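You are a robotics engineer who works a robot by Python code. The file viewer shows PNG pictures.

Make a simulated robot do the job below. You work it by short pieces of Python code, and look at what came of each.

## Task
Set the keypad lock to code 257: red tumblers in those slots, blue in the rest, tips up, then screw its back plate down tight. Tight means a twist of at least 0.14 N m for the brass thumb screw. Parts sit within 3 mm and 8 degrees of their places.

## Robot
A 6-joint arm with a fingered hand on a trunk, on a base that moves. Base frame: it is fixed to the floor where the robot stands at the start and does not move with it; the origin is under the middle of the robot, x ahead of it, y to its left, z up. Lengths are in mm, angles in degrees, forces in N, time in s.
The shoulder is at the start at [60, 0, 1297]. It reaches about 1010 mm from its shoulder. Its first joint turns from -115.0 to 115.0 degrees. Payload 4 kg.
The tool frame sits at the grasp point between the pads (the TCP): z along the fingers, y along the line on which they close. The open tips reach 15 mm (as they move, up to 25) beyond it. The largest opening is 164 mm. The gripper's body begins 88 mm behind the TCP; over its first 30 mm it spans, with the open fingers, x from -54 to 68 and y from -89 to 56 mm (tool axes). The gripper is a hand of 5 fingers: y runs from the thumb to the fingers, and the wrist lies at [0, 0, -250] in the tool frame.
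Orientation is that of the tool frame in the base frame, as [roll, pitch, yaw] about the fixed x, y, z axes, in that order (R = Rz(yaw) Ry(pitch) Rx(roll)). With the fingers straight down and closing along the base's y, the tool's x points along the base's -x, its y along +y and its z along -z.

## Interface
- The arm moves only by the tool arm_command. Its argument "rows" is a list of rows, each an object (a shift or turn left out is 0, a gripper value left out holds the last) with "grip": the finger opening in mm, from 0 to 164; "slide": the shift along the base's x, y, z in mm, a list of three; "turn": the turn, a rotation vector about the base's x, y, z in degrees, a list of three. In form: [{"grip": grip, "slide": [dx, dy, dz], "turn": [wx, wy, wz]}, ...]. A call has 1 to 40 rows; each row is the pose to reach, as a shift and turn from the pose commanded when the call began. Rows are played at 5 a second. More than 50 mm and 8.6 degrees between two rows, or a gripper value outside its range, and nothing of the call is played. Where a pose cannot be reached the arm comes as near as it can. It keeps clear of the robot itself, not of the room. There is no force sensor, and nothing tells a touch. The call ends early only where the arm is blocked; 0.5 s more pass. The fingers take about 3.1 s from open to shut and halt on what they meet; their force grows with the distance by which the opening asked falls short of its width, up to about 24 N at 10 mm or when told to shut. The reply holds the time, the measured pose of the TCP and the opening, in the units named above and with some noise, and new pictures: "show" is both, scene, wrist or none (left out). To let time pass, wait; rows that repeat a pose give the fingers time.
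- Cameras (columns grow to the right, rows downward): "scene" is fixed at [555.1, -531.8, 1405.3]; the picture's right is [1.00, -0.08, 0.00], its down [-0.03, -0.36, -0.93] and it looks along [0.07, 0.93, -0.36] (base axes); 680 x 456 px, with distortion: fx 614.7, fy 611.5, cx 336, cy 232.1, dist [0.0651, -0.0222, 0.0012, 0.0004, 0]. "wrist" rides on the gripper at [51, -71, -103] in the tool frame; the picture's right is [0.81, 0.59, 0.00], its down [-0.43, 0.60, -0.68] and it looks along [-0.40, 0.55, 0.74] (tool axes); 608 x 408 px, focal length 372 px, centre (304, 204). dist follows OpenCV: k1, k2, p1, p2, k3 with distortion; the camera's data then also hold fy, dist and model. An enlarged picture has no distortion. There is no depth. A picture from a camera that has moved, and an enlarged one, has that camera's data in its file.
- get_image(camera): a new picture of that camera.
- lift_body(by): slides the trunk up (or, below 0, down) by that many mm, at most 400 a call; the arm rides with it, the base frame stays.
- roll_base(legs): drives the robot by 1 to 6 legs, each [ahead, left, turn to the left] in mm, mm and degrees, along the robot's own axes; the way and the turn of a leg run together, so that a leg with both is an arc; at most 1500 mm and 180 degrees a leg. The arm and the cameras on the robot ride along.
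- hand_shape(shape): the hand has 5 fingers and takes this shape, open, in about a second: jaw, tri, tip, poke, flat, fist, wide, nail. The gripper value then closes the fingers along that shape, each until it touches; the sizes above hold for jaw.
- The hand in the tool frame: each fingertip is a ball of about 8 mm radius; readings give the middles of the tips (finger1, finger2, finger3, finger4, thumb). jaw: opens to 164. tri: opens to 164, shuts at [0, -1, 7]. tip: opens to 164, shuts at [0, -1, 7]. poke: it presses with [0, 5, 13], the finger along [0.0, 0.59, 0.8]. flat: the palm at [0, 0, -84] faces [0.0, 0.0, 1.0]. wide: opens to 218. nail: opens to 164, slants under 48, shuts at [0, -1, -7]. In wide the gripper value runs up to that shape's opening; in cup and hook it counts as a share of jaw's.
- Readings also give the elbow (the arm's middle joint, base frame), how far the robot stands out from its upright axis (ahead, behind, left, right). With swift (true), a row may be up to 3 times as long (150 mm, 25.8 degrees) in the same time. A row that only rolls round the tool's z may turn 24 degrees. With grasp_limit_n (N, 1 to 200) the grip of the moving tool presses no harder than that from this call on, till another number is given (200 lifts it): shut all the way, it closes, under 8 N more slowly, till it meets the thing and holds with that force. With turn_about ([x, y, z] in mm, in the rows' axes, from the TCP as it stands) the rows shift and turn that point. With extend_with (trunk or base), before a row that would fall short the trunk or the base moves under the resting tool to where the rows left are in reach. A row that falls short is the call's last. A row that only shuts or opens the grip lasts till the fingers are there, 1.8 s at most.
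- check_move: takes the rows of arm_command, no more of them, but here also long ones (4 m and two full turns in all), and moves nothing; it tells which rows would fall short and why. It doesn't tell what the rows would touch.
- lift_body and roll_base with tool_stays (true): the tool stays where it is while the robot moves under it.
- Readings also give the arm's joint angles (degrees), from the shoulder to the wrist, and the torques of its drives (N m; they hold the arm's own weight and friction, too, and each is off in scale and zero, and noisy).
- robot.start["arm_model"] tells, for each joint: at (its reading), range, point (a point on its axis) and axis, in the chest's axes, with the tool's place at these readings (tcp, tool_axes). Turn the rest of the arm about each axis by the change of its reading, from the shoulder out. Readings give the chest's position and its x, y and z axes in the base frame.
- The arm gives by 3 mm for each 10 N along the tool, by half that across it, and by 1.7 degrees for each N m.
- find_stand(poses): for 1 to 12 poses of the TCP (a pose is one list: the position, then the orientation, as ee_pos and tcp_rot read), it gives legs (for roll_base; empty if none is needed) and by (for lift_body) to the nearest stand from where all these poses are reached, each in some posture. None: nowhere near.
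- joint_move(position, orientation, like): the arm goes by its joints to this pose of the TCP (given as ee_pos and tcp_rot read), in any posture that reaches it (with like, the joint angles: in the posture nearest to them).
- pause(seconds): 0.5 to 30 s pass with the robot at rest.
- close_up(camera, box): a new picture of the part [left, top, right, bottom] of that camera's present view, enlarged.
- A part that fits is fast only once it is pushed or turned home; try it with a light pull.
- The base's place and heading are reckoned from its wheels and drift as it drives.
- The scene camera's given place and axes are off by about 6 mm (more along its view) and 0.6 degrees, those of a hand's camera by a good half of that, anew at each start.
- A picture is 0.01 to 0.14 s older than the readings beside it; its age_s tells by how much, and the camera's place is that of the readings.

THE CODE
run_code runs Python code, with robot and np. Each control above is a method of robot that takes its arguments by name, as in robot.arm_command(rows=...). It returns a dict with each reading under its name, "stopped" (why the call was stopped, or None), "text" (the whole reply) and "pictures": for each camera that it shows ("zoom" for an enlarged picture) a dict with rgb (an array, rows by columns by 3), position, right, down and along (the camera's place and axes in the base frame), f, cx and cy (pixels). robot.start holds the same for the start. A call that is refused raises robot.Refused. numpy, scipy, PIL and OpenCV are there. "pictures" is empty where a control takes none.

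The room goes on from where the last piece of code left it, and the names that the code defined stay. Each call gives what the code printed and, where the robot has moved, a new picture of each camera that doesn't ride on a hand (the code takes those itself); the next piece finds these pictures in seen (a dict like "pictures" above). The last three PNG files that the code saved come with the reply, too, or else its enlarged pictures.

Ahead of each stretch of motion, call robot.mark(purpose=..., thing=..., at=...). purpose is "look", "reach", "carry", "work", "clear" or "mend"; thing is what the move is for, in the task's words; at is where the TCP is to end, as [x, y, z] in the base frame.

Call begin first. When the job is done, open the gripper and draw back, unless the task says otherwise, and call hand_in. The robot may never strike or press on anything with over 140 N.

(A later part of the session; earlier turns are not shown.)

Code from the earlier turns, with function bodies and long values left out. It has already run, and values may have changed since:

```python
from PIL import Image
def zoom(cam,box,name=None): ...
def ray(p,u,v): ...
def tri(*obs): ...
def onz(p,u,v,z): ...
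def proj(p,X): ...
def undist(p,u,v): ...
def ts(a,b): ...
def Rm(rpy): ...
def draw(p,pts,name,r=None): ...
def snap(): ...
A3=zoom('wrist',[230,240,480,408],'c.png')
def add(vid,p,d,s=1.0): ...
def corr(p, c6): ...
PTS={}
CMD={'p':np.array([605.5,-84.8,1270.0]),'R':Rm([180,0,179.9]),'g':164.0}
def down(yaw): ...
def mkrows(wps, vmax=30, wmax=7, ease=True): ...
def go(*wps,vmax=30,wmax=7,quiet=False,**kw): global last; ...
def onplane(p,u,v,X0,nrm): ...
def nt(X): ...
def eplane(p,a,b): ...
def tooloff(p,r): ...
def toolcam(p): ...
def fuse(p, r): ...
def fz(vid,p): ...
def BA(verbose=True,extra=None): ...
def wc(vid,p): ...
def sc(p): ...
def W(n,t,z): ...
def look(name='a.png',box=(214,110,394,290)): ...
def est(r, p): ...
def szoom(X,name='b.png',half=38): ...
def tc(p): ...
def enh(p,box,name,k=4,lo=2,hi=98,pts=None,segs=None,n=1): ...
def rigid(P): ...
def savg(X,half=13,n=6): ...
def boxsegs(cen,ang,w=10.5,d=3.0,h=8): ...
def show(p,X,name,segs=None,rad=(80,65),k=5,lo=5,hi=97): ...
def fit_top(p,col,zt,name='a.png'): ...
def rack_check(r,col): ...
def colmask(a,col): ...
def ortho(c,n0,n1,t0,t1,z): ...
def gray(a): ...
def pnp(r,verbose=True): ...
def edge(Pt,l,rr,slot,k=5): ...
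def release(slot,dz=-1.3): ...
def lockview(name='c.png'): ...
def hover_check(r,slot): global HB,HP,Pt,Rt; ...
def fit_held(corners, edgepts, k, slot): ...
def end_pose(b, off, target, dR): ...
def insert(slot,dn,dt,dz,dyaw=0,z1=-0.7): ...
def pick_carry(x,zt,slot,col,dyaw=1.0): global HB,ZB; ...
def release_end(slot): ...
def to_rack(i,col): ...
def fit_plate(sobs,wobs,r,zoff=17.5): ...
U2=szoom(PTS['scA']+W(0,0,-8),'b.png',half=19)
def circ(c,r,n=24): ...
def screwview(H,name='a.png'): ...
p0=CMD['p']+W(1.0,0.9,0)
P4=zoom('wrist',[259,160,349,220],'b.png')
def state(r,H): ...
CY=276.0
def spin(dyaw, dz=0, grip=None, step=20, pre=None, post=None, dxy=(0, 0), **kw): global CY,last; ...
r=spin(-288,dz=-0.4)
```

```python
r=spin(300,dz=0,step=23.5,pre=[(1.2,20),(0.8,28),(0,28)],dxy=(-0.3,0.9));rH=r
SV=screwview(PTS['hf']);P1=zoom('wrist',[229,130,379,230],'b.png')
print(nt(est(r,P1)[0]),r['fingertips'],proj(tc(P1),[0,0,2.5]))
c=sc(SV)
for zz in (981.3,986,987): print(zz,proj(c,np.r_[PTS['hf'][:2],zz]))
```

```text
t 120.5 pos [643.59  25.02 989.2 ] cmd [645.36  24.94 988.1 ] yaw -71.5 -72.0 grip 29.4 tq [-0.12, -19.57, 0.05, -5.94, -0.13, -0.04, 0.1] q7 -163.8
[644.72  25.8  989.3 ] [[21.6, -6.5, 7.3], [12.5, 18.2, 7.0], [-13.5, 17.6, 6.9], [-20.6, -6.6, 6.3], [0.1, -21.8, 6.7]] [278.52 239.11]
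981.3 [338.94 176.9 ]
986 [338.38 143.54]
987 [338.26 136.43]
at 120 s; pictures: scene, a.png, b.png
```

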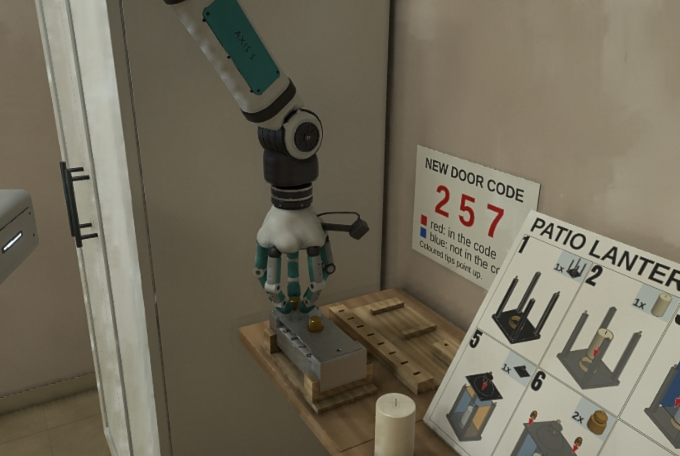

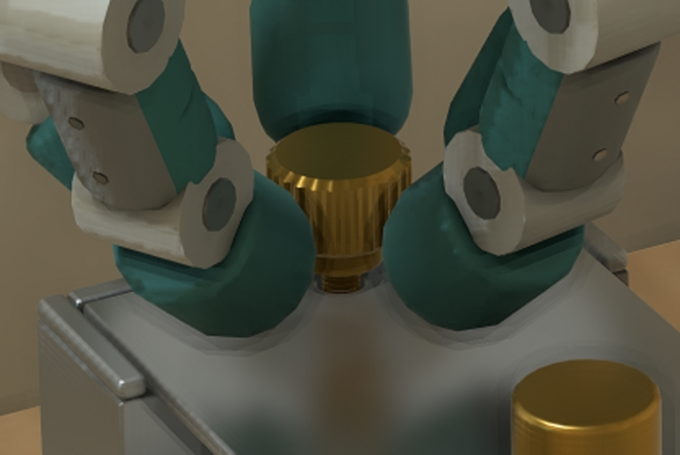

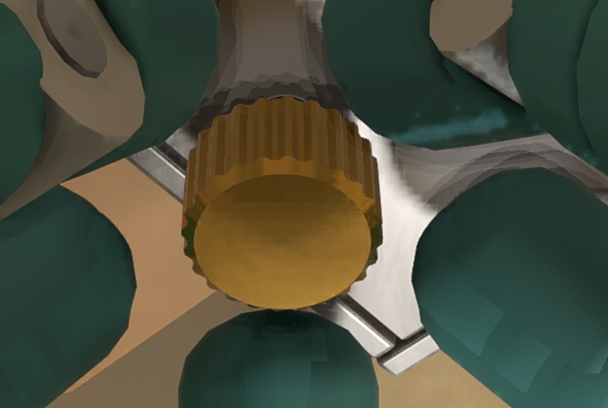

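```python
def head_z(H,name='a.png'):
    p=savg(H+W(0,0,10),half=19,n=3);Image.fromarray(p['rgb'].astype(np.uint8)).save(name);c=sc(p)
    u=int(proj(c,H+W(0,0,18))[0]);a=p['rgb'][:,u-6:u+7].mean(1);m=(a[:,0]>a[:,2]*1.9)&(a[:,0]>a[:,1]*0.95)
    v=[i for i in range(60,300) if m[i:i+8].all()][0]-0.5
    vd=np.array([H[0]-c['position'][0],H[1]-c['position'][1],0]);vd/=np.linalg.norm(vd)
    z=onplane(c,u,v,H+vd*8.0,vd)[2];print('head top z %.2f (v %.1f)'%(z,v));return z
def stroke(H,top,lim=12,ang=324,back=True):
    z=max(top+1.8,984.0);dz0=z-CMD['p'][2]
    r=spin(-ang,dz=max(z-0.72,983.8)-z,grip=0,step=23.5,pre=[(dz0,CMD['g']),(0,0)] if abs(dz0)>.3 else [(0,0)],grasp_limit_n=lim)
    P=zoom('wrist',[259,160,349,220],'b.png')
    if back:
        r=spin(ang,step=23.5,pre=[(0,28)])
        return head_z(H)
top=head_z(PTS['hf'])
top=stroke(PTS['hf'],top)
if top<984.8: top=stroke(PTS['hf'],top)
```

```text
head top z 984.79 (v 123.5)
t 125.0 pos [644.64  24.43 986.7 ] cmd [645.36  24.94 985.87] yaw -36.4 -36.0 grip 14.7 tq [-1.08, -21.3, 0.0, -8.34, 0.14, -0.83, 0.05] q7 160.7
t 129.3 pos [645.16  26.06 986.6 ] cmd [645.36  24.94 985.87] yaw -71.6 -72.0 grip 28.3 tq [0.75, -19.57, -0.29, -6.05, -0.01, 0.07, 0.06] q7 -163.7
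head top z 984.08 (v 128.5)
t 133.7 pos [643.76  26.37 986.3 ] cmd [645.36  24.94 985.15] yaw -36.1 -36.0 grip 12.2 tq [1.87, -19.69, 0.17, -6.76, -0.66, -0.23, 0.09] q7 160.2
t 138.2 pos [644.9   24.76 985.7 ] cmd [645.36  24.94 985.15] yaw -71.6 -72.0 grip 29.2 tq [-0.47, -19.26, 0.09, -5.75, -0.07, 0.0, 0.03] q7 -164.1
head top z 983.37 (v 133.5)
at 138 s; pictures: scene, b.png, a.png
```

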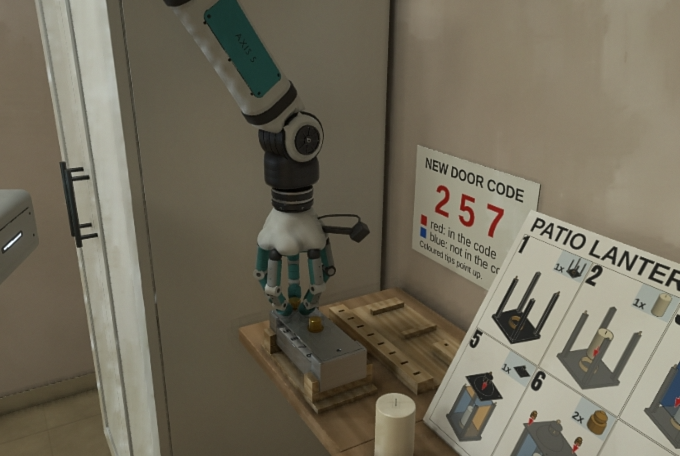

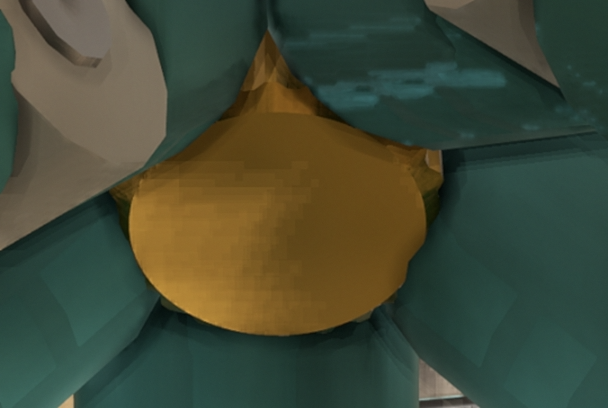

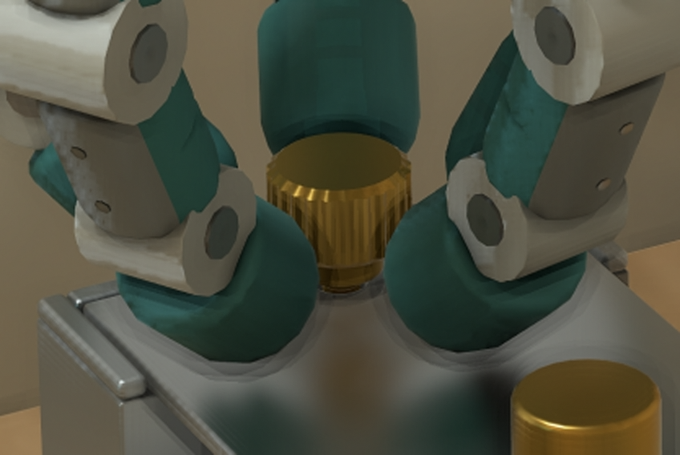

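```python
def stroke(H,top,lim=12,ang=324,back=True):
    z=max(top+2.3,984.3);dz0=z-CMD['p'][2]
    r=spin(-ang,dz=max(z-0.72,984.0)-z,grip=0,step=23.5,pre=[(dz0,CMD['g']),(0,0)] if abs(dz0)>.6 else [(0,0)],grasp_limit_n=lim)
    P=zoom('wrist',[259,160,349,220],'b.png')
    if back:
        r=spin(ang,step=23.5,pre=[(0,28)])
        return head_z(H)
top=stroke(PTS['hf'],top)
if top<982.9: top=stroke(PTS['hf'],top)
```

```text
t 142.8 pos [644.99  24.72 984.  ] cmd [645.36  24.94 984.43] yaw -36.2 -36.0 grip 14.7 tq [-1.03, -21.0, -0.06, -8.32, 0.34, -0.83, 0.07] q7 159.9
t 147.2 pos [645.31  25.67 986.1 ] cmd [645.36  24.94 984.43] yaw -71.5 -72.0 grip 28.2 tq [0.11, -19.58, 0.0, -5.78, -0.03, -0.1, 0.08] q7 -164.0
head top z 982.66 (v 138.5)
t 151.6 pos [645.78  25.01 983.8 ] cmd [645.36  24.94 983.71] yaw -36.3 -36.0 grip 11.2 tq [1.21, -19.27, 0.09, -7.18, -0.41, -0.48, 0.08] q7 160.6
t 156.0 pos [645.53  25.68 985.  ] cmd [645.36  24.94 983.71] yaw -71.5 -72.0 grip 28.5 tq [0.2, -19.58, 0.22, -5.56, -0.15, -0.02, 0.11] q7 -164.2
head top z 981.95 (v 143.5)
at 156 s; pictures: scene, b.png, a.png
```

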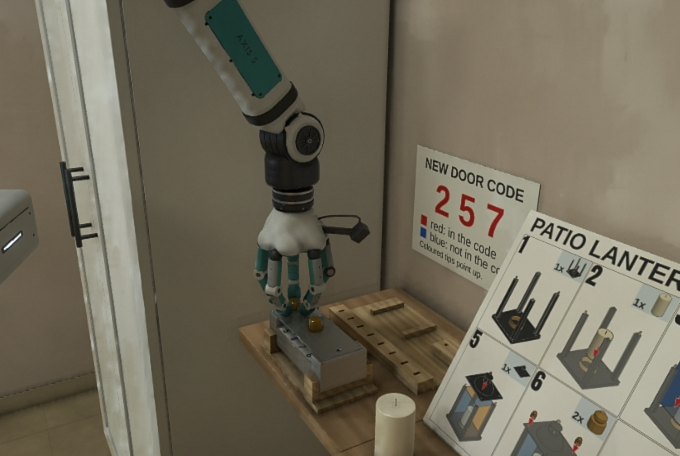

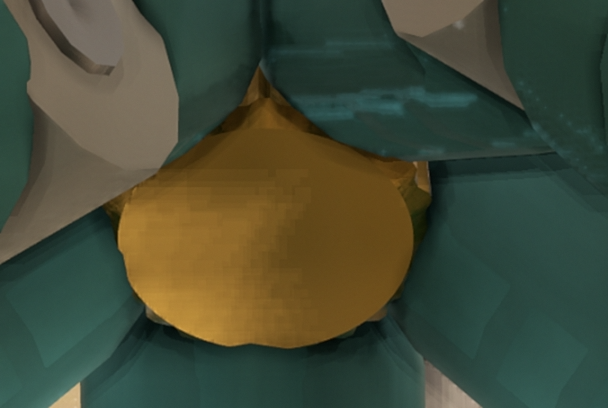

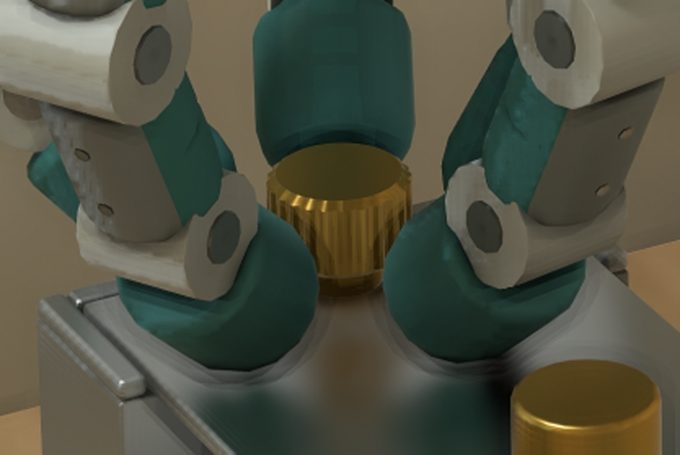

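```python
base7=np.mean([0.1,0.06,0.03,0.08,0.11,0.11,0.07]);print(base7)
def tighten(first=108,seg=54,lim=18):
    tot=0;k=0
    while CY>-35:
        a=min(first if k==0 else seg,CY+36)
        r=spin(-a,grip=0,step=18,pre=[(0,0)] if k==0 else None,grasp_limit_n=lim);k+=1
        if abs(r['joint torques'][-1]-base7)>0.1: break
    return r
r=tighten();state(r,PTS['hf'])
```

```text
0.08
t 158.8 pos [644.04  23.83 984.8 ] cmd [645.36  24.94 983.71] yaw 179.9 -180.0 grip 12.8 tq [-0.56, -20.14, 0.0, -7.85, 0.17, -0.99, 0.08] q7 -55.7
t 159.8 pos [643.76  24.18 984.8 ] cmd [645.36  24.94 983.71] yaw 126.1 126.0 grip 12.3 tq [0.19, -21.0, 0.12, -8.38, 0.14, -1.0, 0.02] q7 -2.0
t 160.9 pos [642.58  24.49 983.4 ] cmd [645.36  24.94 983.71] yaw 72.0 72.0 grip 12.3 tq [0.23, -19.45, 0.09, -7.96, 0.15, -0.96, 0.09] q7 52.1
t 162.0 pos [642.71  24.76 983.5 ] cmd [645.36  24.94 983.71] yaw 17.9 18.0 grip 12.2 tq [2.04, -20.32, 0.13, -8.58, -0.47, -0.91, 0.17] q7 105.9
t 163.1 pos [645.27  25.58 983.1 ] cmd [645.36  24.94 983.71] yaw -35.5 -36.0 grip 12.3 tq [1.22, -22.12, -0.01, -7.65, -0.25, -0.44, 0.33] q7 159.9
est [645.03  26.36 983.3 ] cmd [645.36  24.94 983.71] [[13.2, -4.6, 5.8], [10.3, 11.5, 6.1], [-6.3, 12.2, 5.0], [-12.9, -3.3, 4.8], [0.1, -13.0, 6.1]] [1.22, -22.12, -0.01, -7.65, -0.25, -0.44, 0.33] [179.6, 0.0, -35.5]
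at 163 s; pictures: scene, a.png, b.png
```

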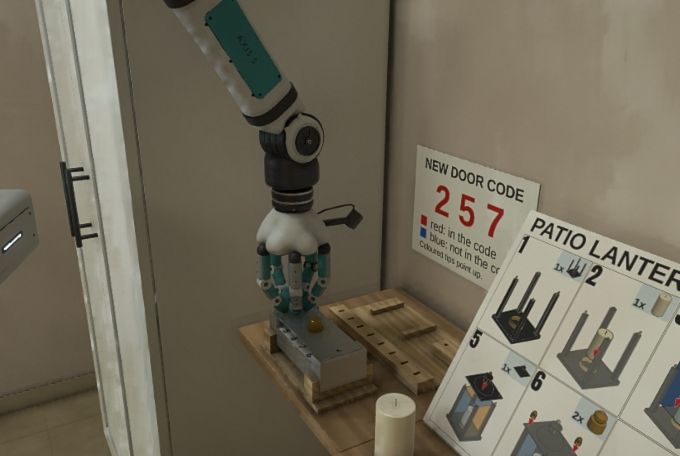

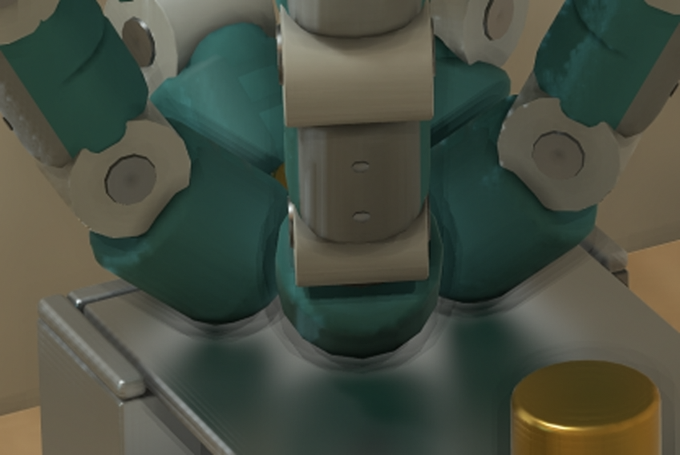

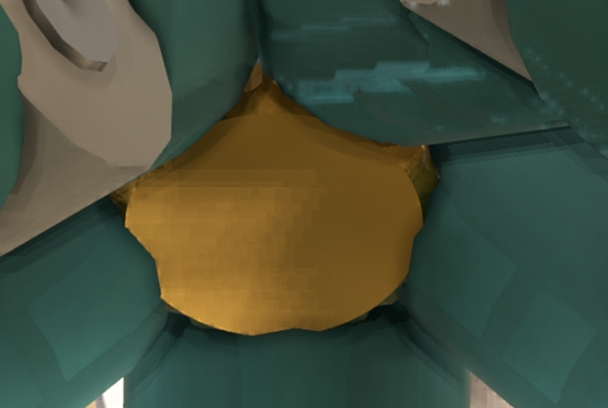

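```python
for i in range(2):
    q=robot.pause(seconds=0.5);print(q['joint torques'],q['tcp_rot'],q['joint angles'][-1])
```

```text
[1.51, -22.58, 0.24, -7.76, -0.18, -0.47, 0.21] [179.6, 0.0, -35.4] 159.7
[1.43, -22.17, -0.02, -8.32, -0.16, -0.47, 0.26] [179.7, -0.1, -35.3] 159.6
at 164 s; pictures: scene
```

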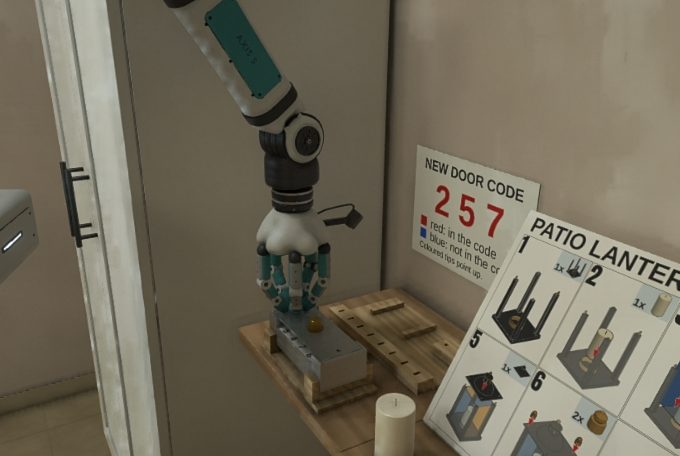

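```python
r=spin(72,step=23.5,pre=[(0,28)]);z=head_z(PTS['hf']);b0=r['joint torques'][-1]
A_=zoom('wrist',[229,130,379,230],'c.png')
r=spin(-24,grip=0,step=12,pre=[(0,0)],grasp_limit_n=200)
P=zoom('wrist',[259,160,349,220],'b.png')
```

```text
t 166.4 pos [646.04  25.34 984.7 ] cmd [645.36  24.94 983.71] yaw 36.2 36.0 grip 27.4 tq [0.38, -18.92, -0.08, -6.24, 0.02, 0.1, 0.08] q7 88.1
Traceback (most recent call last):
  File "code80", line 1, in <module>
    r=spin(72,step=23.5,pre=[(0,28)]);z=head_z(PTS['hf']);b0=r['joint torques'][-1]
                                        ~~~~~~^^^^^^^^^^^
  File "code76", line 4, in head_z
    v=[i for i in range(60,300) if m[i:i+8].all()][0]-0.5
      ~~~~~~~~~~~~~~~~~~~~~~~~~~~~~~~~~~~~~~~~~~~~^^^
IndexError: list index out of range
at 166 s; pictures: scene, a.png
```

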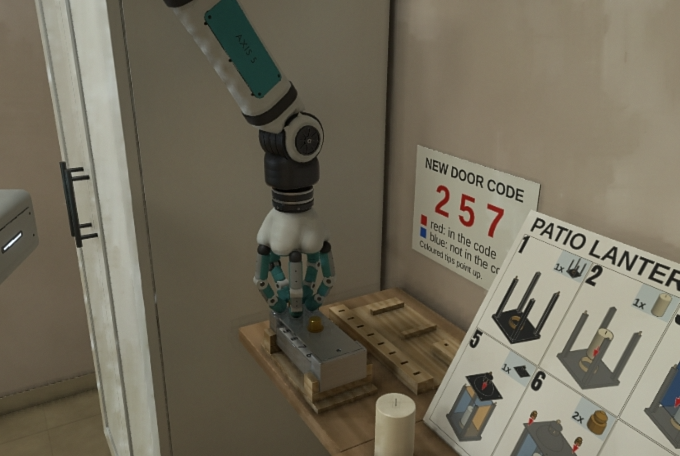

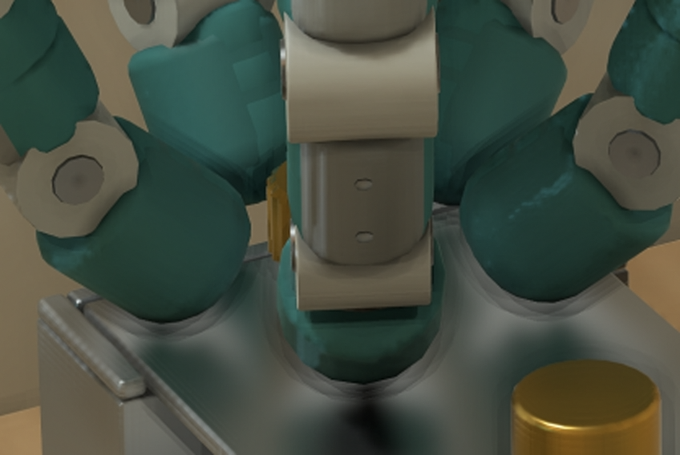

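```python
A_=zoom('wrist',[229,130,379,230],'c.png')
r=spin(-30,grip=0,step=10,pre=[(0,0)],grasp_limit_n=200)
P=zoom('wrist',[229,130,379,230],'b.png');print(r['fingertips'])
```

```text
t 168.1 pos [644.23  24.73 984.1 ] cmd [645.36  24.94 983.71] yaw 6.4 6.0 grip 9.4 tq [1.8, -20.57, 0.12, -6.65, -0.11, -0.3, 0.2] q7 117.4
[[11.5, -6.0, 6.9], [10.3, 7.9, 6.9], [-3.5, 13.6, 5.8], [-15.7, -1.7, 6.5], [0.6, -12.5, 6.9]]
at 168 s; pictures: scene, c.png, b.png
```

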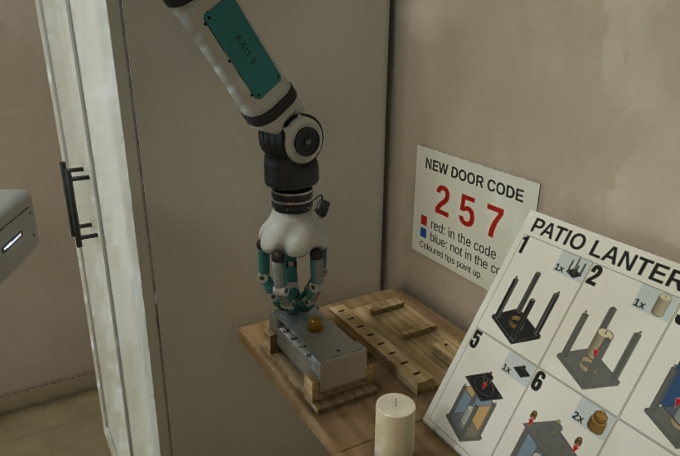

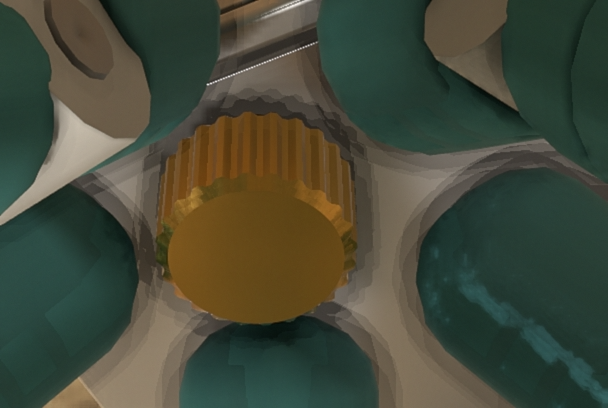

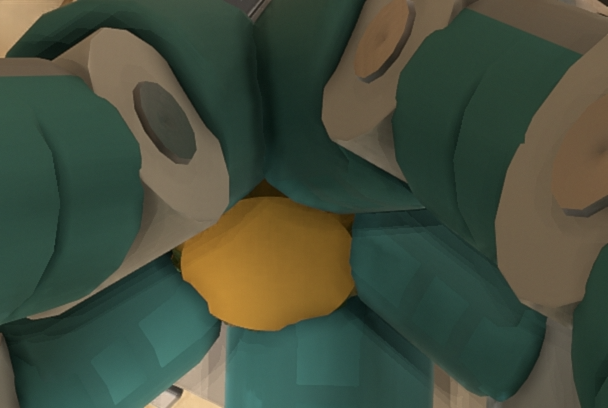

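```python
r=spin(-36,step=9,dxy=(-0.8,0.3))
P=zoom('wrist',[229,130,379,230],'b.png');print(r['fingertips'])
def fang(r):
    f=np.array(r['fingertips']);f=f[:,:2]-f[:,:2].mean(0);return (np.degrees(np.arctan2(f[:,1],f[:,0]))-np.array([-18,54,126,198,270])+180)%360-180
print(fang(r))
```

```text
t 169.4 pos [645.2   23.96 985.3 ] cmd [644.56  25.24 983.71] yaw -29.5 -30.0 grip 9.0 tq [-2.0, -20.88, 0.06, -6.78, 0.76, -0.13, 0.34] q7 153.4
[[10.8, -4.9, 7.2], [10.0, 7.7, 6.3], [-3.5, 13.6, 5.8], [-13.8, -2.3, 5.9], [0.4, -12.0, 7.3]]
[ -9.97 -15.71 -18.01  -7.43  -1.75]
at 169 s; pictures: scene, b.png
```

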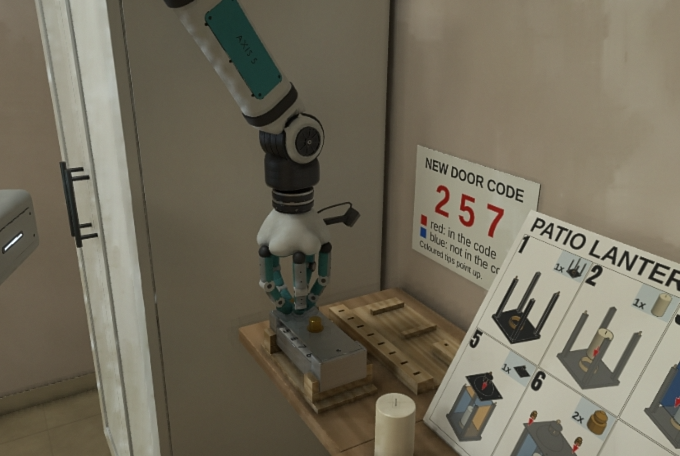

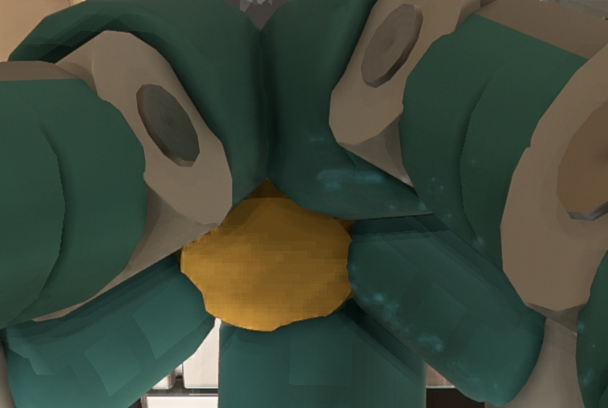

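```python
r=spin(-12,step=6)
print(fang(r))
q=robot.pause(seconds=0.5);print(q['joint torques'],q['tcp_rot'])
P=zoom('wrist',[229,130,379,230],'b.png')
```

```text
t 170.3 pos [644.54  23.71 983.6 ] cmd [644.56  25.24 983.71] yaw -41.6 -42.0 grip 9.1 tq [-2.8, -20.58, -0.05, -7.02, 1.02, 0.02, 0.39] q7 165.6
[-2.05 -6.05 -9.61  1.09 -0.17]
[-6.44, -20.37, 0.1, -4.42, 1.77, 0.87, 0.35] [179.9, -0.1, -41.7]
at 171 s; pictures: scene, b.png
```

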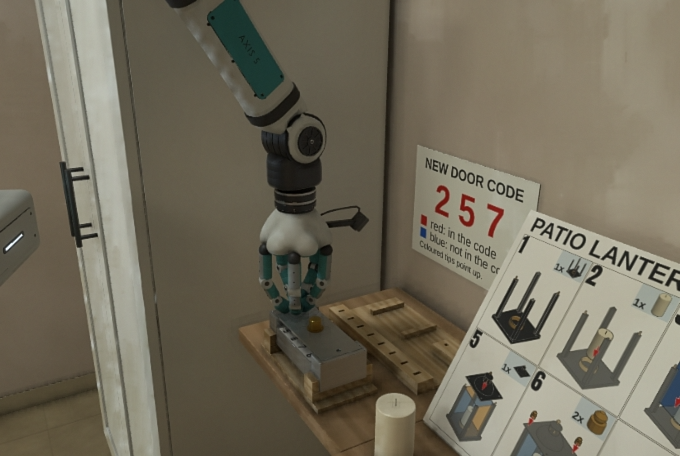

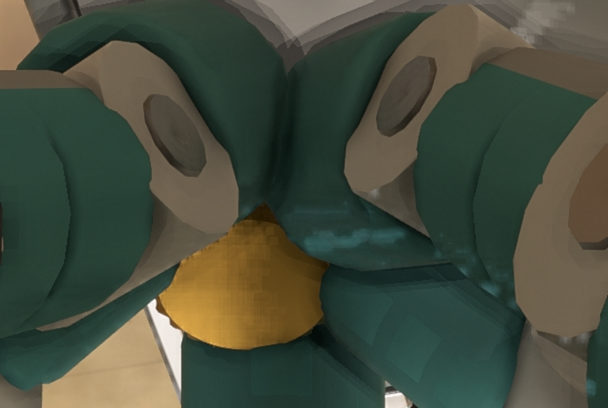

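```python
p0=CMD['p'].copy()
robot.mark(purpose='clear',thing='thumb screw in the far hole',at=[float(v) for v in p0+W(0,0,28)])
r=go((p0+W(0,0,0.6),None,30),(None,None,30),(p0+W(0,0,14),None,30,14),(p0+W(6,-4,28),down(-34),30,16));rH=r;CY=-34
Z1=zoom('scene',[235,90,375,250],'a.png');Z2=zoom('scene',[480,190,600,270],'b.png');lockview()
print(r['joint angles'],r['ee_pos'])
```

```text
t 173.9 pos [584.4, 285.9, 1010.5] err [ 0.39 -1.53 -1.21] rot err [-0.22  0.03  0.2 ] grip 30.2
[-33.6, 36.0, 0.0, 106.4, -0.1, 37.7, 157.4] [584.4, 285.9, 1010.5]
at 174 s; pictures: scene, a.png, b.png, c.png
```

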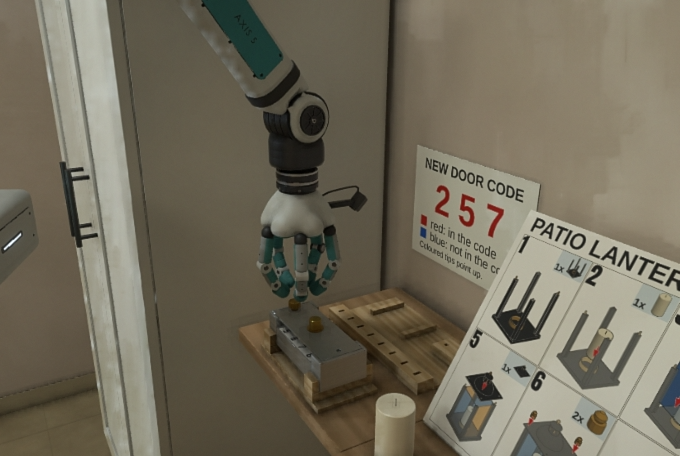

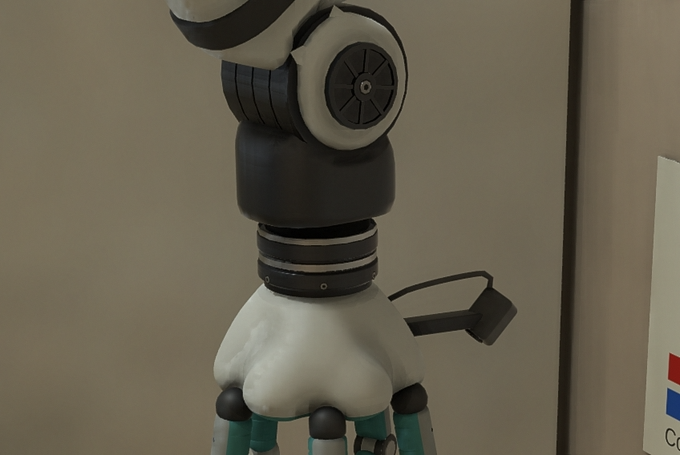

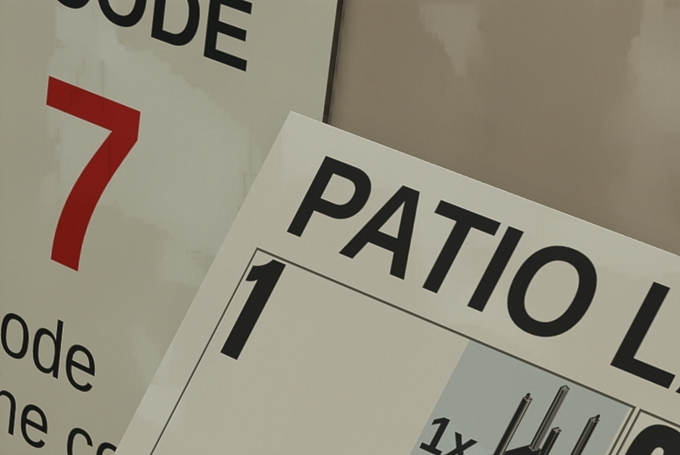

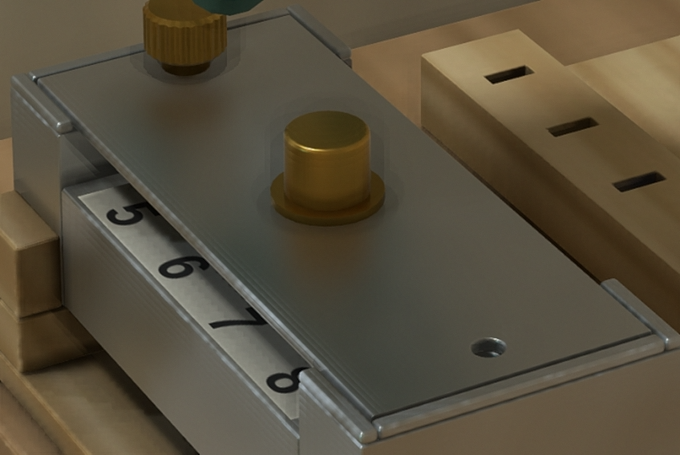

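```python
c=sc(Z1);Pe=np.array(rH['ee_pos']);Wp=Pe+[0,0,250];a=np.radians(33.6);ax=np.array([-np.sin(a),np.cos(a),0])
X=onplane(c,366,87,Wp,np.array([np.cos(a),np.sin(a),0]));print('disc centre along axis',(X-Wp)@ax,X-Wp)
vd=Pe-c['position'];vd[2]=0;vd/=np.linalg.norm(vd)
for n,uv in [('dark L',(237,180)),('dark R',(395,180)),('palm L',(213,372)),('palm R',(423,365)),('cam',(517,312)),('cam low',(490,345)),('disc top',(360,5)),('disc bot',(355,148))]:
    X=onplane(c,*uv,Pe,vd)-Pe;print(n,np.hypot(*X[:2]).round(1),X[2].round(1))
e1=eplane(sc(Z2),(290,111),(117,450));e1b=eplane(sc(U2),(660,0),(424,455));e2=eplane(wc('w1',A3),(26,285),(104,0))
for zz in (950,1000,1050,1100,1160):
    print([nt(np.linalg.solve([e[1],e2[1],[0,0,1]],[e[0]@e[1],e2[0]@e2[1],zz])) for e in (e1,e1b)])
print(nt(tri((sc(Z2),290,111),(wc('w1',A3),26,285))[0]))
rows,_=mkrows([(W(831.4,-154.1,941),down(140),30)],vmax=50,wmax=8.5)
print(robot.check_move(rows=rows)['text'])
```

```text
disc centre along axis -39.243670638363774 [ 21.72 -32.69  -0.18]
dark L 38.8 199.1
dark R 37.5 198.7
palm L 53.7 100.9
palm R 51.9 103.3
cam 98.9 130.8
cam low 85.7 113.5
disc top 20.9 282.3
disc bot 18.2 214.5
[array([ 727.07, -220.58,  950.  ]), array([ 724.39, -221.36,  950.  ])]
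[array([ 756.54, -219.6 , 1000.  ]), array([ 754.98, -220.05, 1000.  ])]
[array([ 786.  , -218.61, 1050.  ]), array([ 785.57, -218.74, 1050.  ])]
[array([ 815.47, -217.63, 1100.  ]), array([ 816.17, -217.43, 1100.  ])]
[array([ 850.83, -216.45, 1160.  ]), array([ 852.88, -215.85, 1160.  ])]
[ 854.71 -216.18 1166.12]
every row is in reach
fingertips at the last pose, as now bent (base frame): [[800.0, 211.0, 935.0], [822.0, 226.0, 935.0], [843.0, 208.0, 934.0], [833.0, 183.0, 934.0], [806.0, 184.0, 934.0]]
at 174 s; pictures: scene
```

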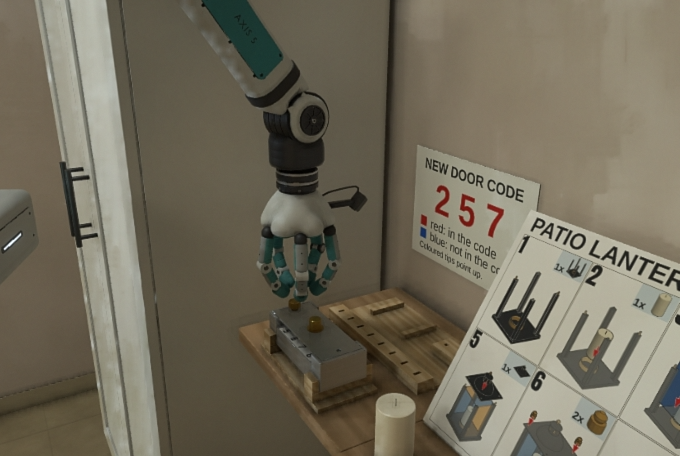

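```python
robot.mark(purpose='reach',thing='second thumb screw',at=[float(v) for v in W(831.4,-154.1,940.5)])
r=go((W(735,-50,1008),down(55),32,30),(W(815,-128,975),down(135),34,30),(W(831.4,-152,958),down(144),None,12),(W(831.4,-154.1,950),None,None,8),(W(831.4,-154.1,940.6),None,None,6),wmax=8.5);rH=r;CY=144
P1=zoom('wrist',[229,130,379,230],'a.png');P2=zoom('scene',[400,180,560,380],'b.png')
Pe,Re=est(r,P1);print(nt(Pe),r['fingertips'],proj(tc(P1),[0,0,Pe[2]-938.5]),r['joint torques'])
```

```text
t 179.8 pos [820.4, 202.4, 939.5] err [-0.63  0.21 -1.1 ] rot err [-0.02  0.14  0.2 ] grip 32.0
[ 830.83 -153.9   939.72] [[22.5, -6.7, 7.3], [13.4, 19.9, 6.1], [-14.1, 19.6, 7.0], [-22.8, -7.3, 7.0], [0.0, -24.4, 6.7]] [278.43 248.55] [0.17, -26.44, -0.06, -7.73, -0.1, -0.03, 0.03]
at 180 s; pictures: scene, a.png, b.png
```

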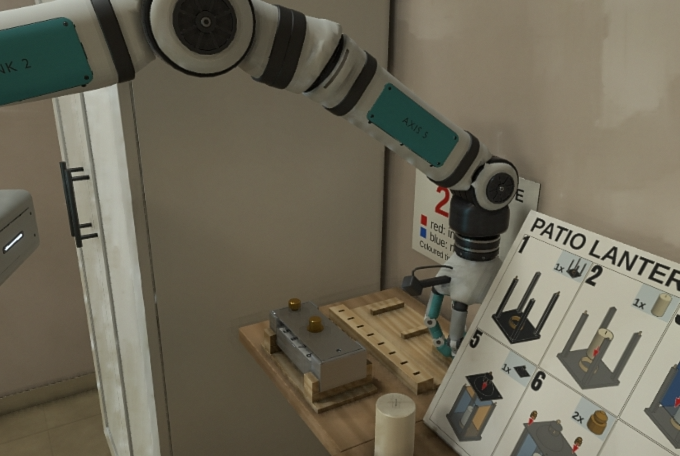

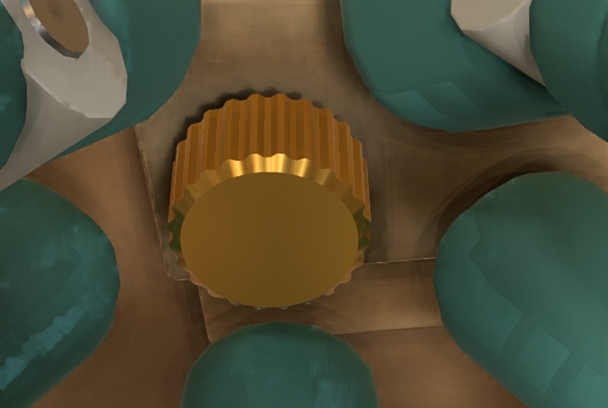

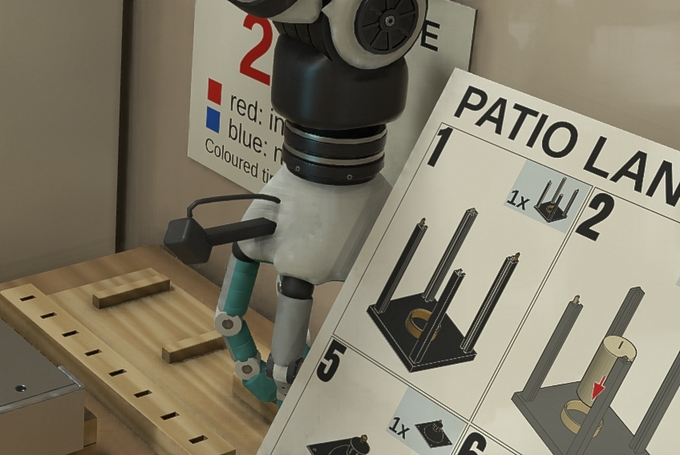

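```python
p0=CMD['p']+W(0,-0.7,0)
r=go((p0,None,None),(None,None,0),grasp_limit_n=12);print(r['fingertips'],r['ee_pos'])
hn=nt(PTS['hn'])
robot.mark(purpose='carry',thing='second thumb screw to the near hole',at=[float(v) for v in W(hn[0],hn[1],990)])
r=go((p0+W(0,0,19),None,None,6.5),(W(815,-138,985),down(152),None,18),(W(765,-118,1008),down(178),None,25),(W(665,hn[1],1012),down(258),None,30),(W(hn[0],hn[1],1008),down(272),None,12),(W(hn[0],hn[1],1002),None,None,6),wmax=8.4)
rH=r;CY=272
U0=snap()['pictures']['wrist'];Pe,Re=est(r,U0);print(nt(Pe),r['joint angles'],r['joint torques'])
H=PTS['hn']+W(0,0,2.8);HP=savg(PTS['hn']+W(0,0,10),half=19,n=6);Image.fromarray(HP['rgb'].astype(np.uint8)).save('b.png')
HB=show(HP,H+W(0,0,12),'a.png',[(H,H+W(0,0,30))]+circ(H,3.2),lo=0,hi=100,rad=(90,100),k=4);print(HB)
P4=zoom('wrist',[259,160,349,220],'c.png')
```

```text
t 181.4 pos [821.3, 202.4, 939.8] err [-0.02  0.85 -0.8 ] rot err [-0.02  0.14  0.2 ] grip 14.5
[[14.3, -4.0, 5.7], [7.6, 11.2, 7.3], [-7.4, 10.3, 5.9], [-14.4, -3.5, 5.9], [0.0, -14.9, 6.1]] [821.3, 202.4, 939.8]
t 186.3 pos [634.3, 166.3, 1001.6] err [ 1.66 -0.88 -0.4 ] rot err [-0.2  -0.01  0.1 ] grip 14.8
[ 647.3  -109.06 1002.45] [-19.2, 36.1, 0.0, 108.1, -0.3, 35.7, -162.8] [0.42, -18.93, -0.14, -6.41, -0.08, 0.03, 0.07]
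(252, 88, 432, 288)
at 186 s; pictures: scene, b.png, a.png, c.png
```

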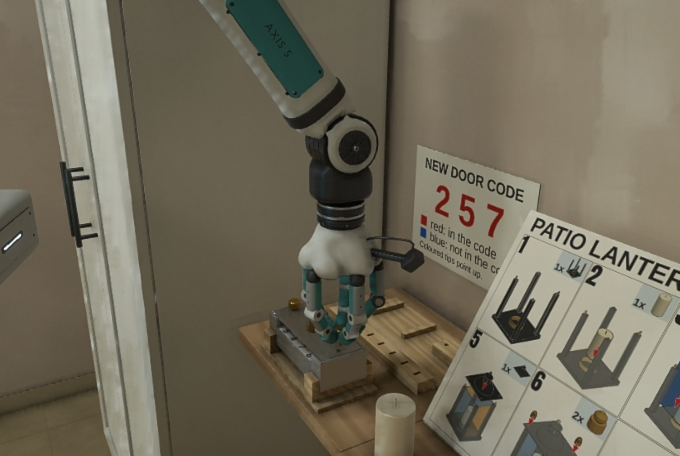

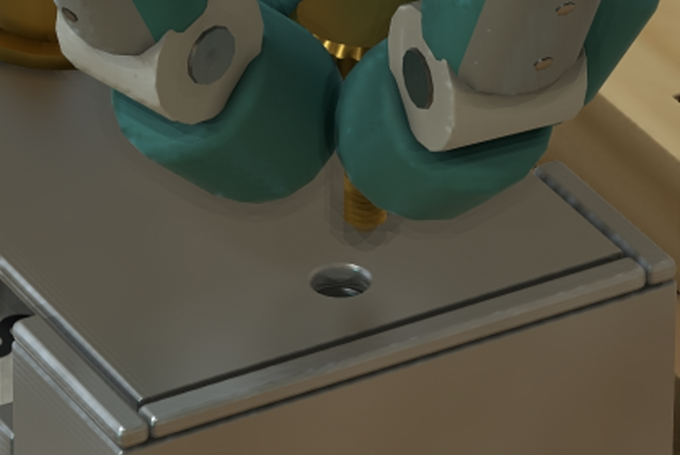

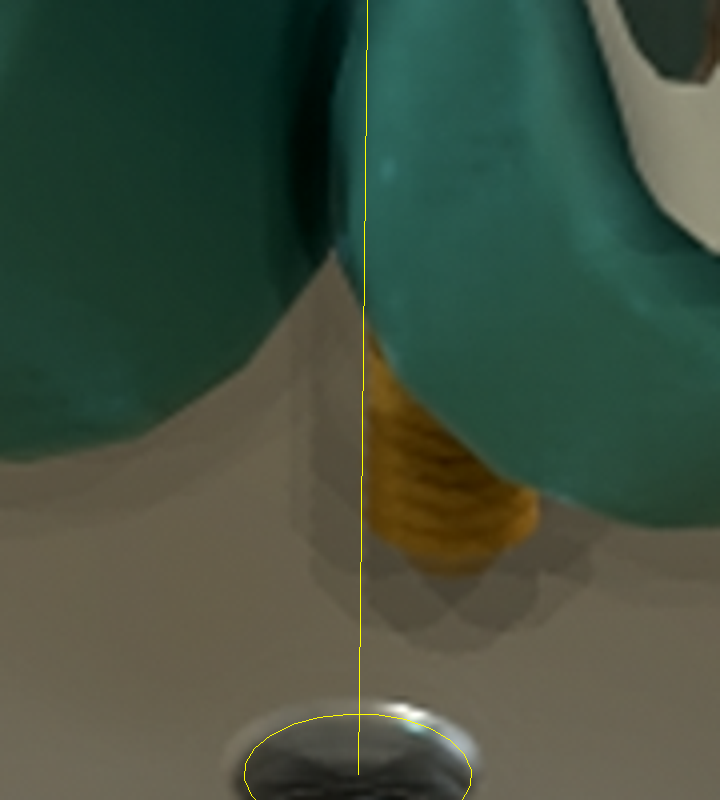

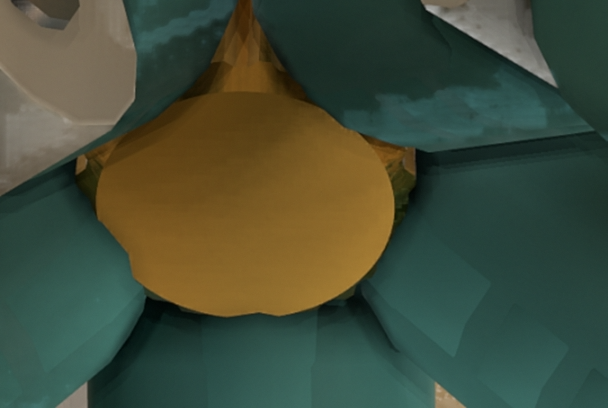

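```python
r=go((W(644.0,-108.2,1000),None,None,3),(W(644.0,-108.2,997),None,None,3));rH=r
U0=snap()['pictures']['wrist'];Pe,Re=est(r,U0);print(nt(Pe),r['joint torques'])
HP=savg(PTS['hn']+W(0,0,10),half=19,n=6);Image.fromarray(HP['rgb'].astype(np.uint8)).save('b.png')
HB=show(HP,H+W(0,0,6),'a.png',[(H,H+W(0,0,30))]+circ(H,3.2),lo=0,hi=100,rad=(90,100),k=4)
```

```text
t 187.0 pos [630.8, 167.0, 996.0] err [-0.57  0.21 -1.  ] rot err [-0.2  -0.01  0.1 ] grip 14.8
[ 644.1  -107.83  996.01] [0.11, -19.59, 0.05, -6.45, -0.11, -0.07, 0.08]
at 187 s; pictures: scene, b.png, a.png
```

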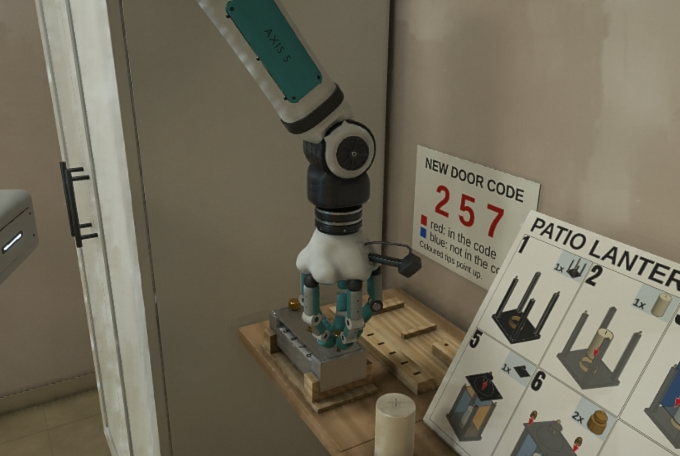

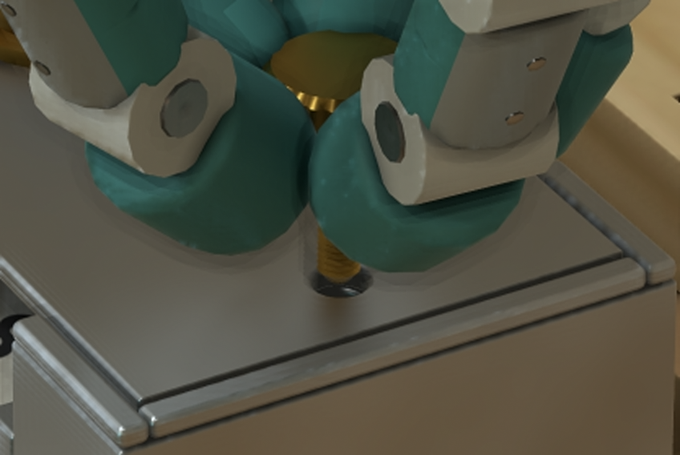

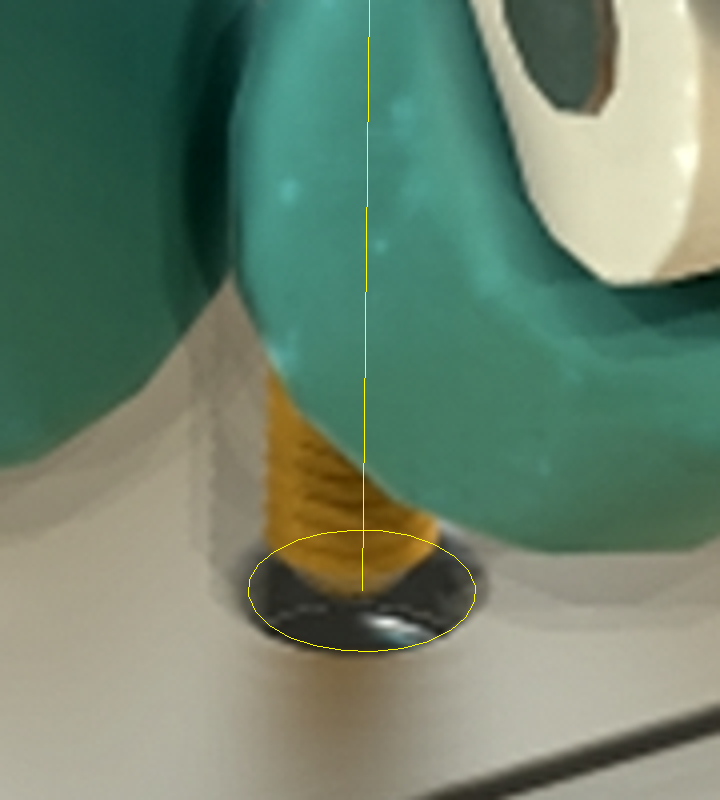

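```python
r=go((W(644.1,-108.5,994),None,None,3),(W(644.1,-108.5,985.8),None,None,2.1));state(r,PTS['hn'])
```

```text
t 188.6 pos [630.5, 167.1, 988.5] err [-1.08  0.55  2.7 ] rot err [-0.2  -0.11  0.  ] grip 14.7
est [ 643.62 -107.79  988.25] cmd [ 644.1 -108.5  985.8] [[14.3, -4.0, 5.7], [7.6, 11.2, 7.3], [-7.4, 10.3, 5.9], [-12.7, -4.2, 4.8], [0.0, -14.9, 6.1]] [-1.19, -17.02, -0.18, -6.09, 0.13, -0.44, 0.08] [-179.9, -0.2, -88.0]
at 189 s; pictures: scene, a.png, b.png
```

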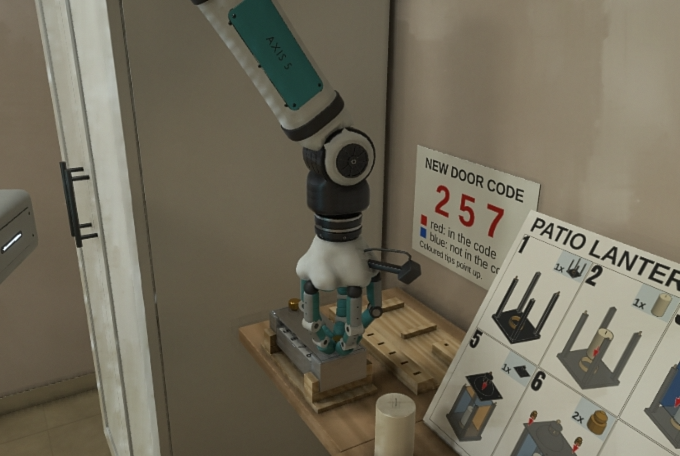

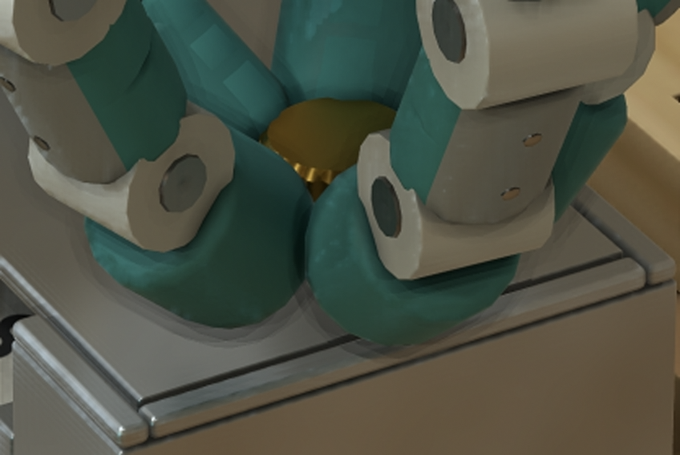

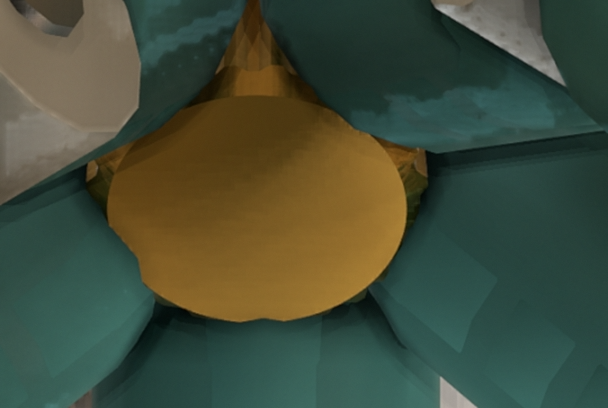

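```python
robot.mark(purpose='work',thing='second thumb screw in the near hole',at=[float(v) for v in CMD['p']])
z0=head_z(PTS['hn'])
r=spin(-324,dz=-0.3,step=20.5,dxy=(0.4,0.1))
r=spin(324,step=23.5,pre=[(1.2,28),(0,28)])
top=head_z(PTS['hn']);P1=zoom('wrist',[229,130,379,230],'b.png')
```

```text
head top z 985.21 (v 101.5)
t 192.2 pos [ 644.28 -107.65  987.6 ] cmd [ 644.5 -108.4  985.5] yaw -51.6 -52 grip 15.1 tq [-1.7, -18.02, 0.09, -6.25, 0.29, -0.45, 0.09] q7 160.7
t 196.0 pos [ 644.38 -107.92  986.8 ] cmd [ 644.5 -108.4  986.7] yaw -87.8 -88 grip 27.9 tq [-0.13, -18.94, -0.03, -5.66, -0.03, -0.11, 0.11] q7 -163.4
head top z 985.08 (v 102.5)
at 196 s; pictures: scene, a.png, b.png
```

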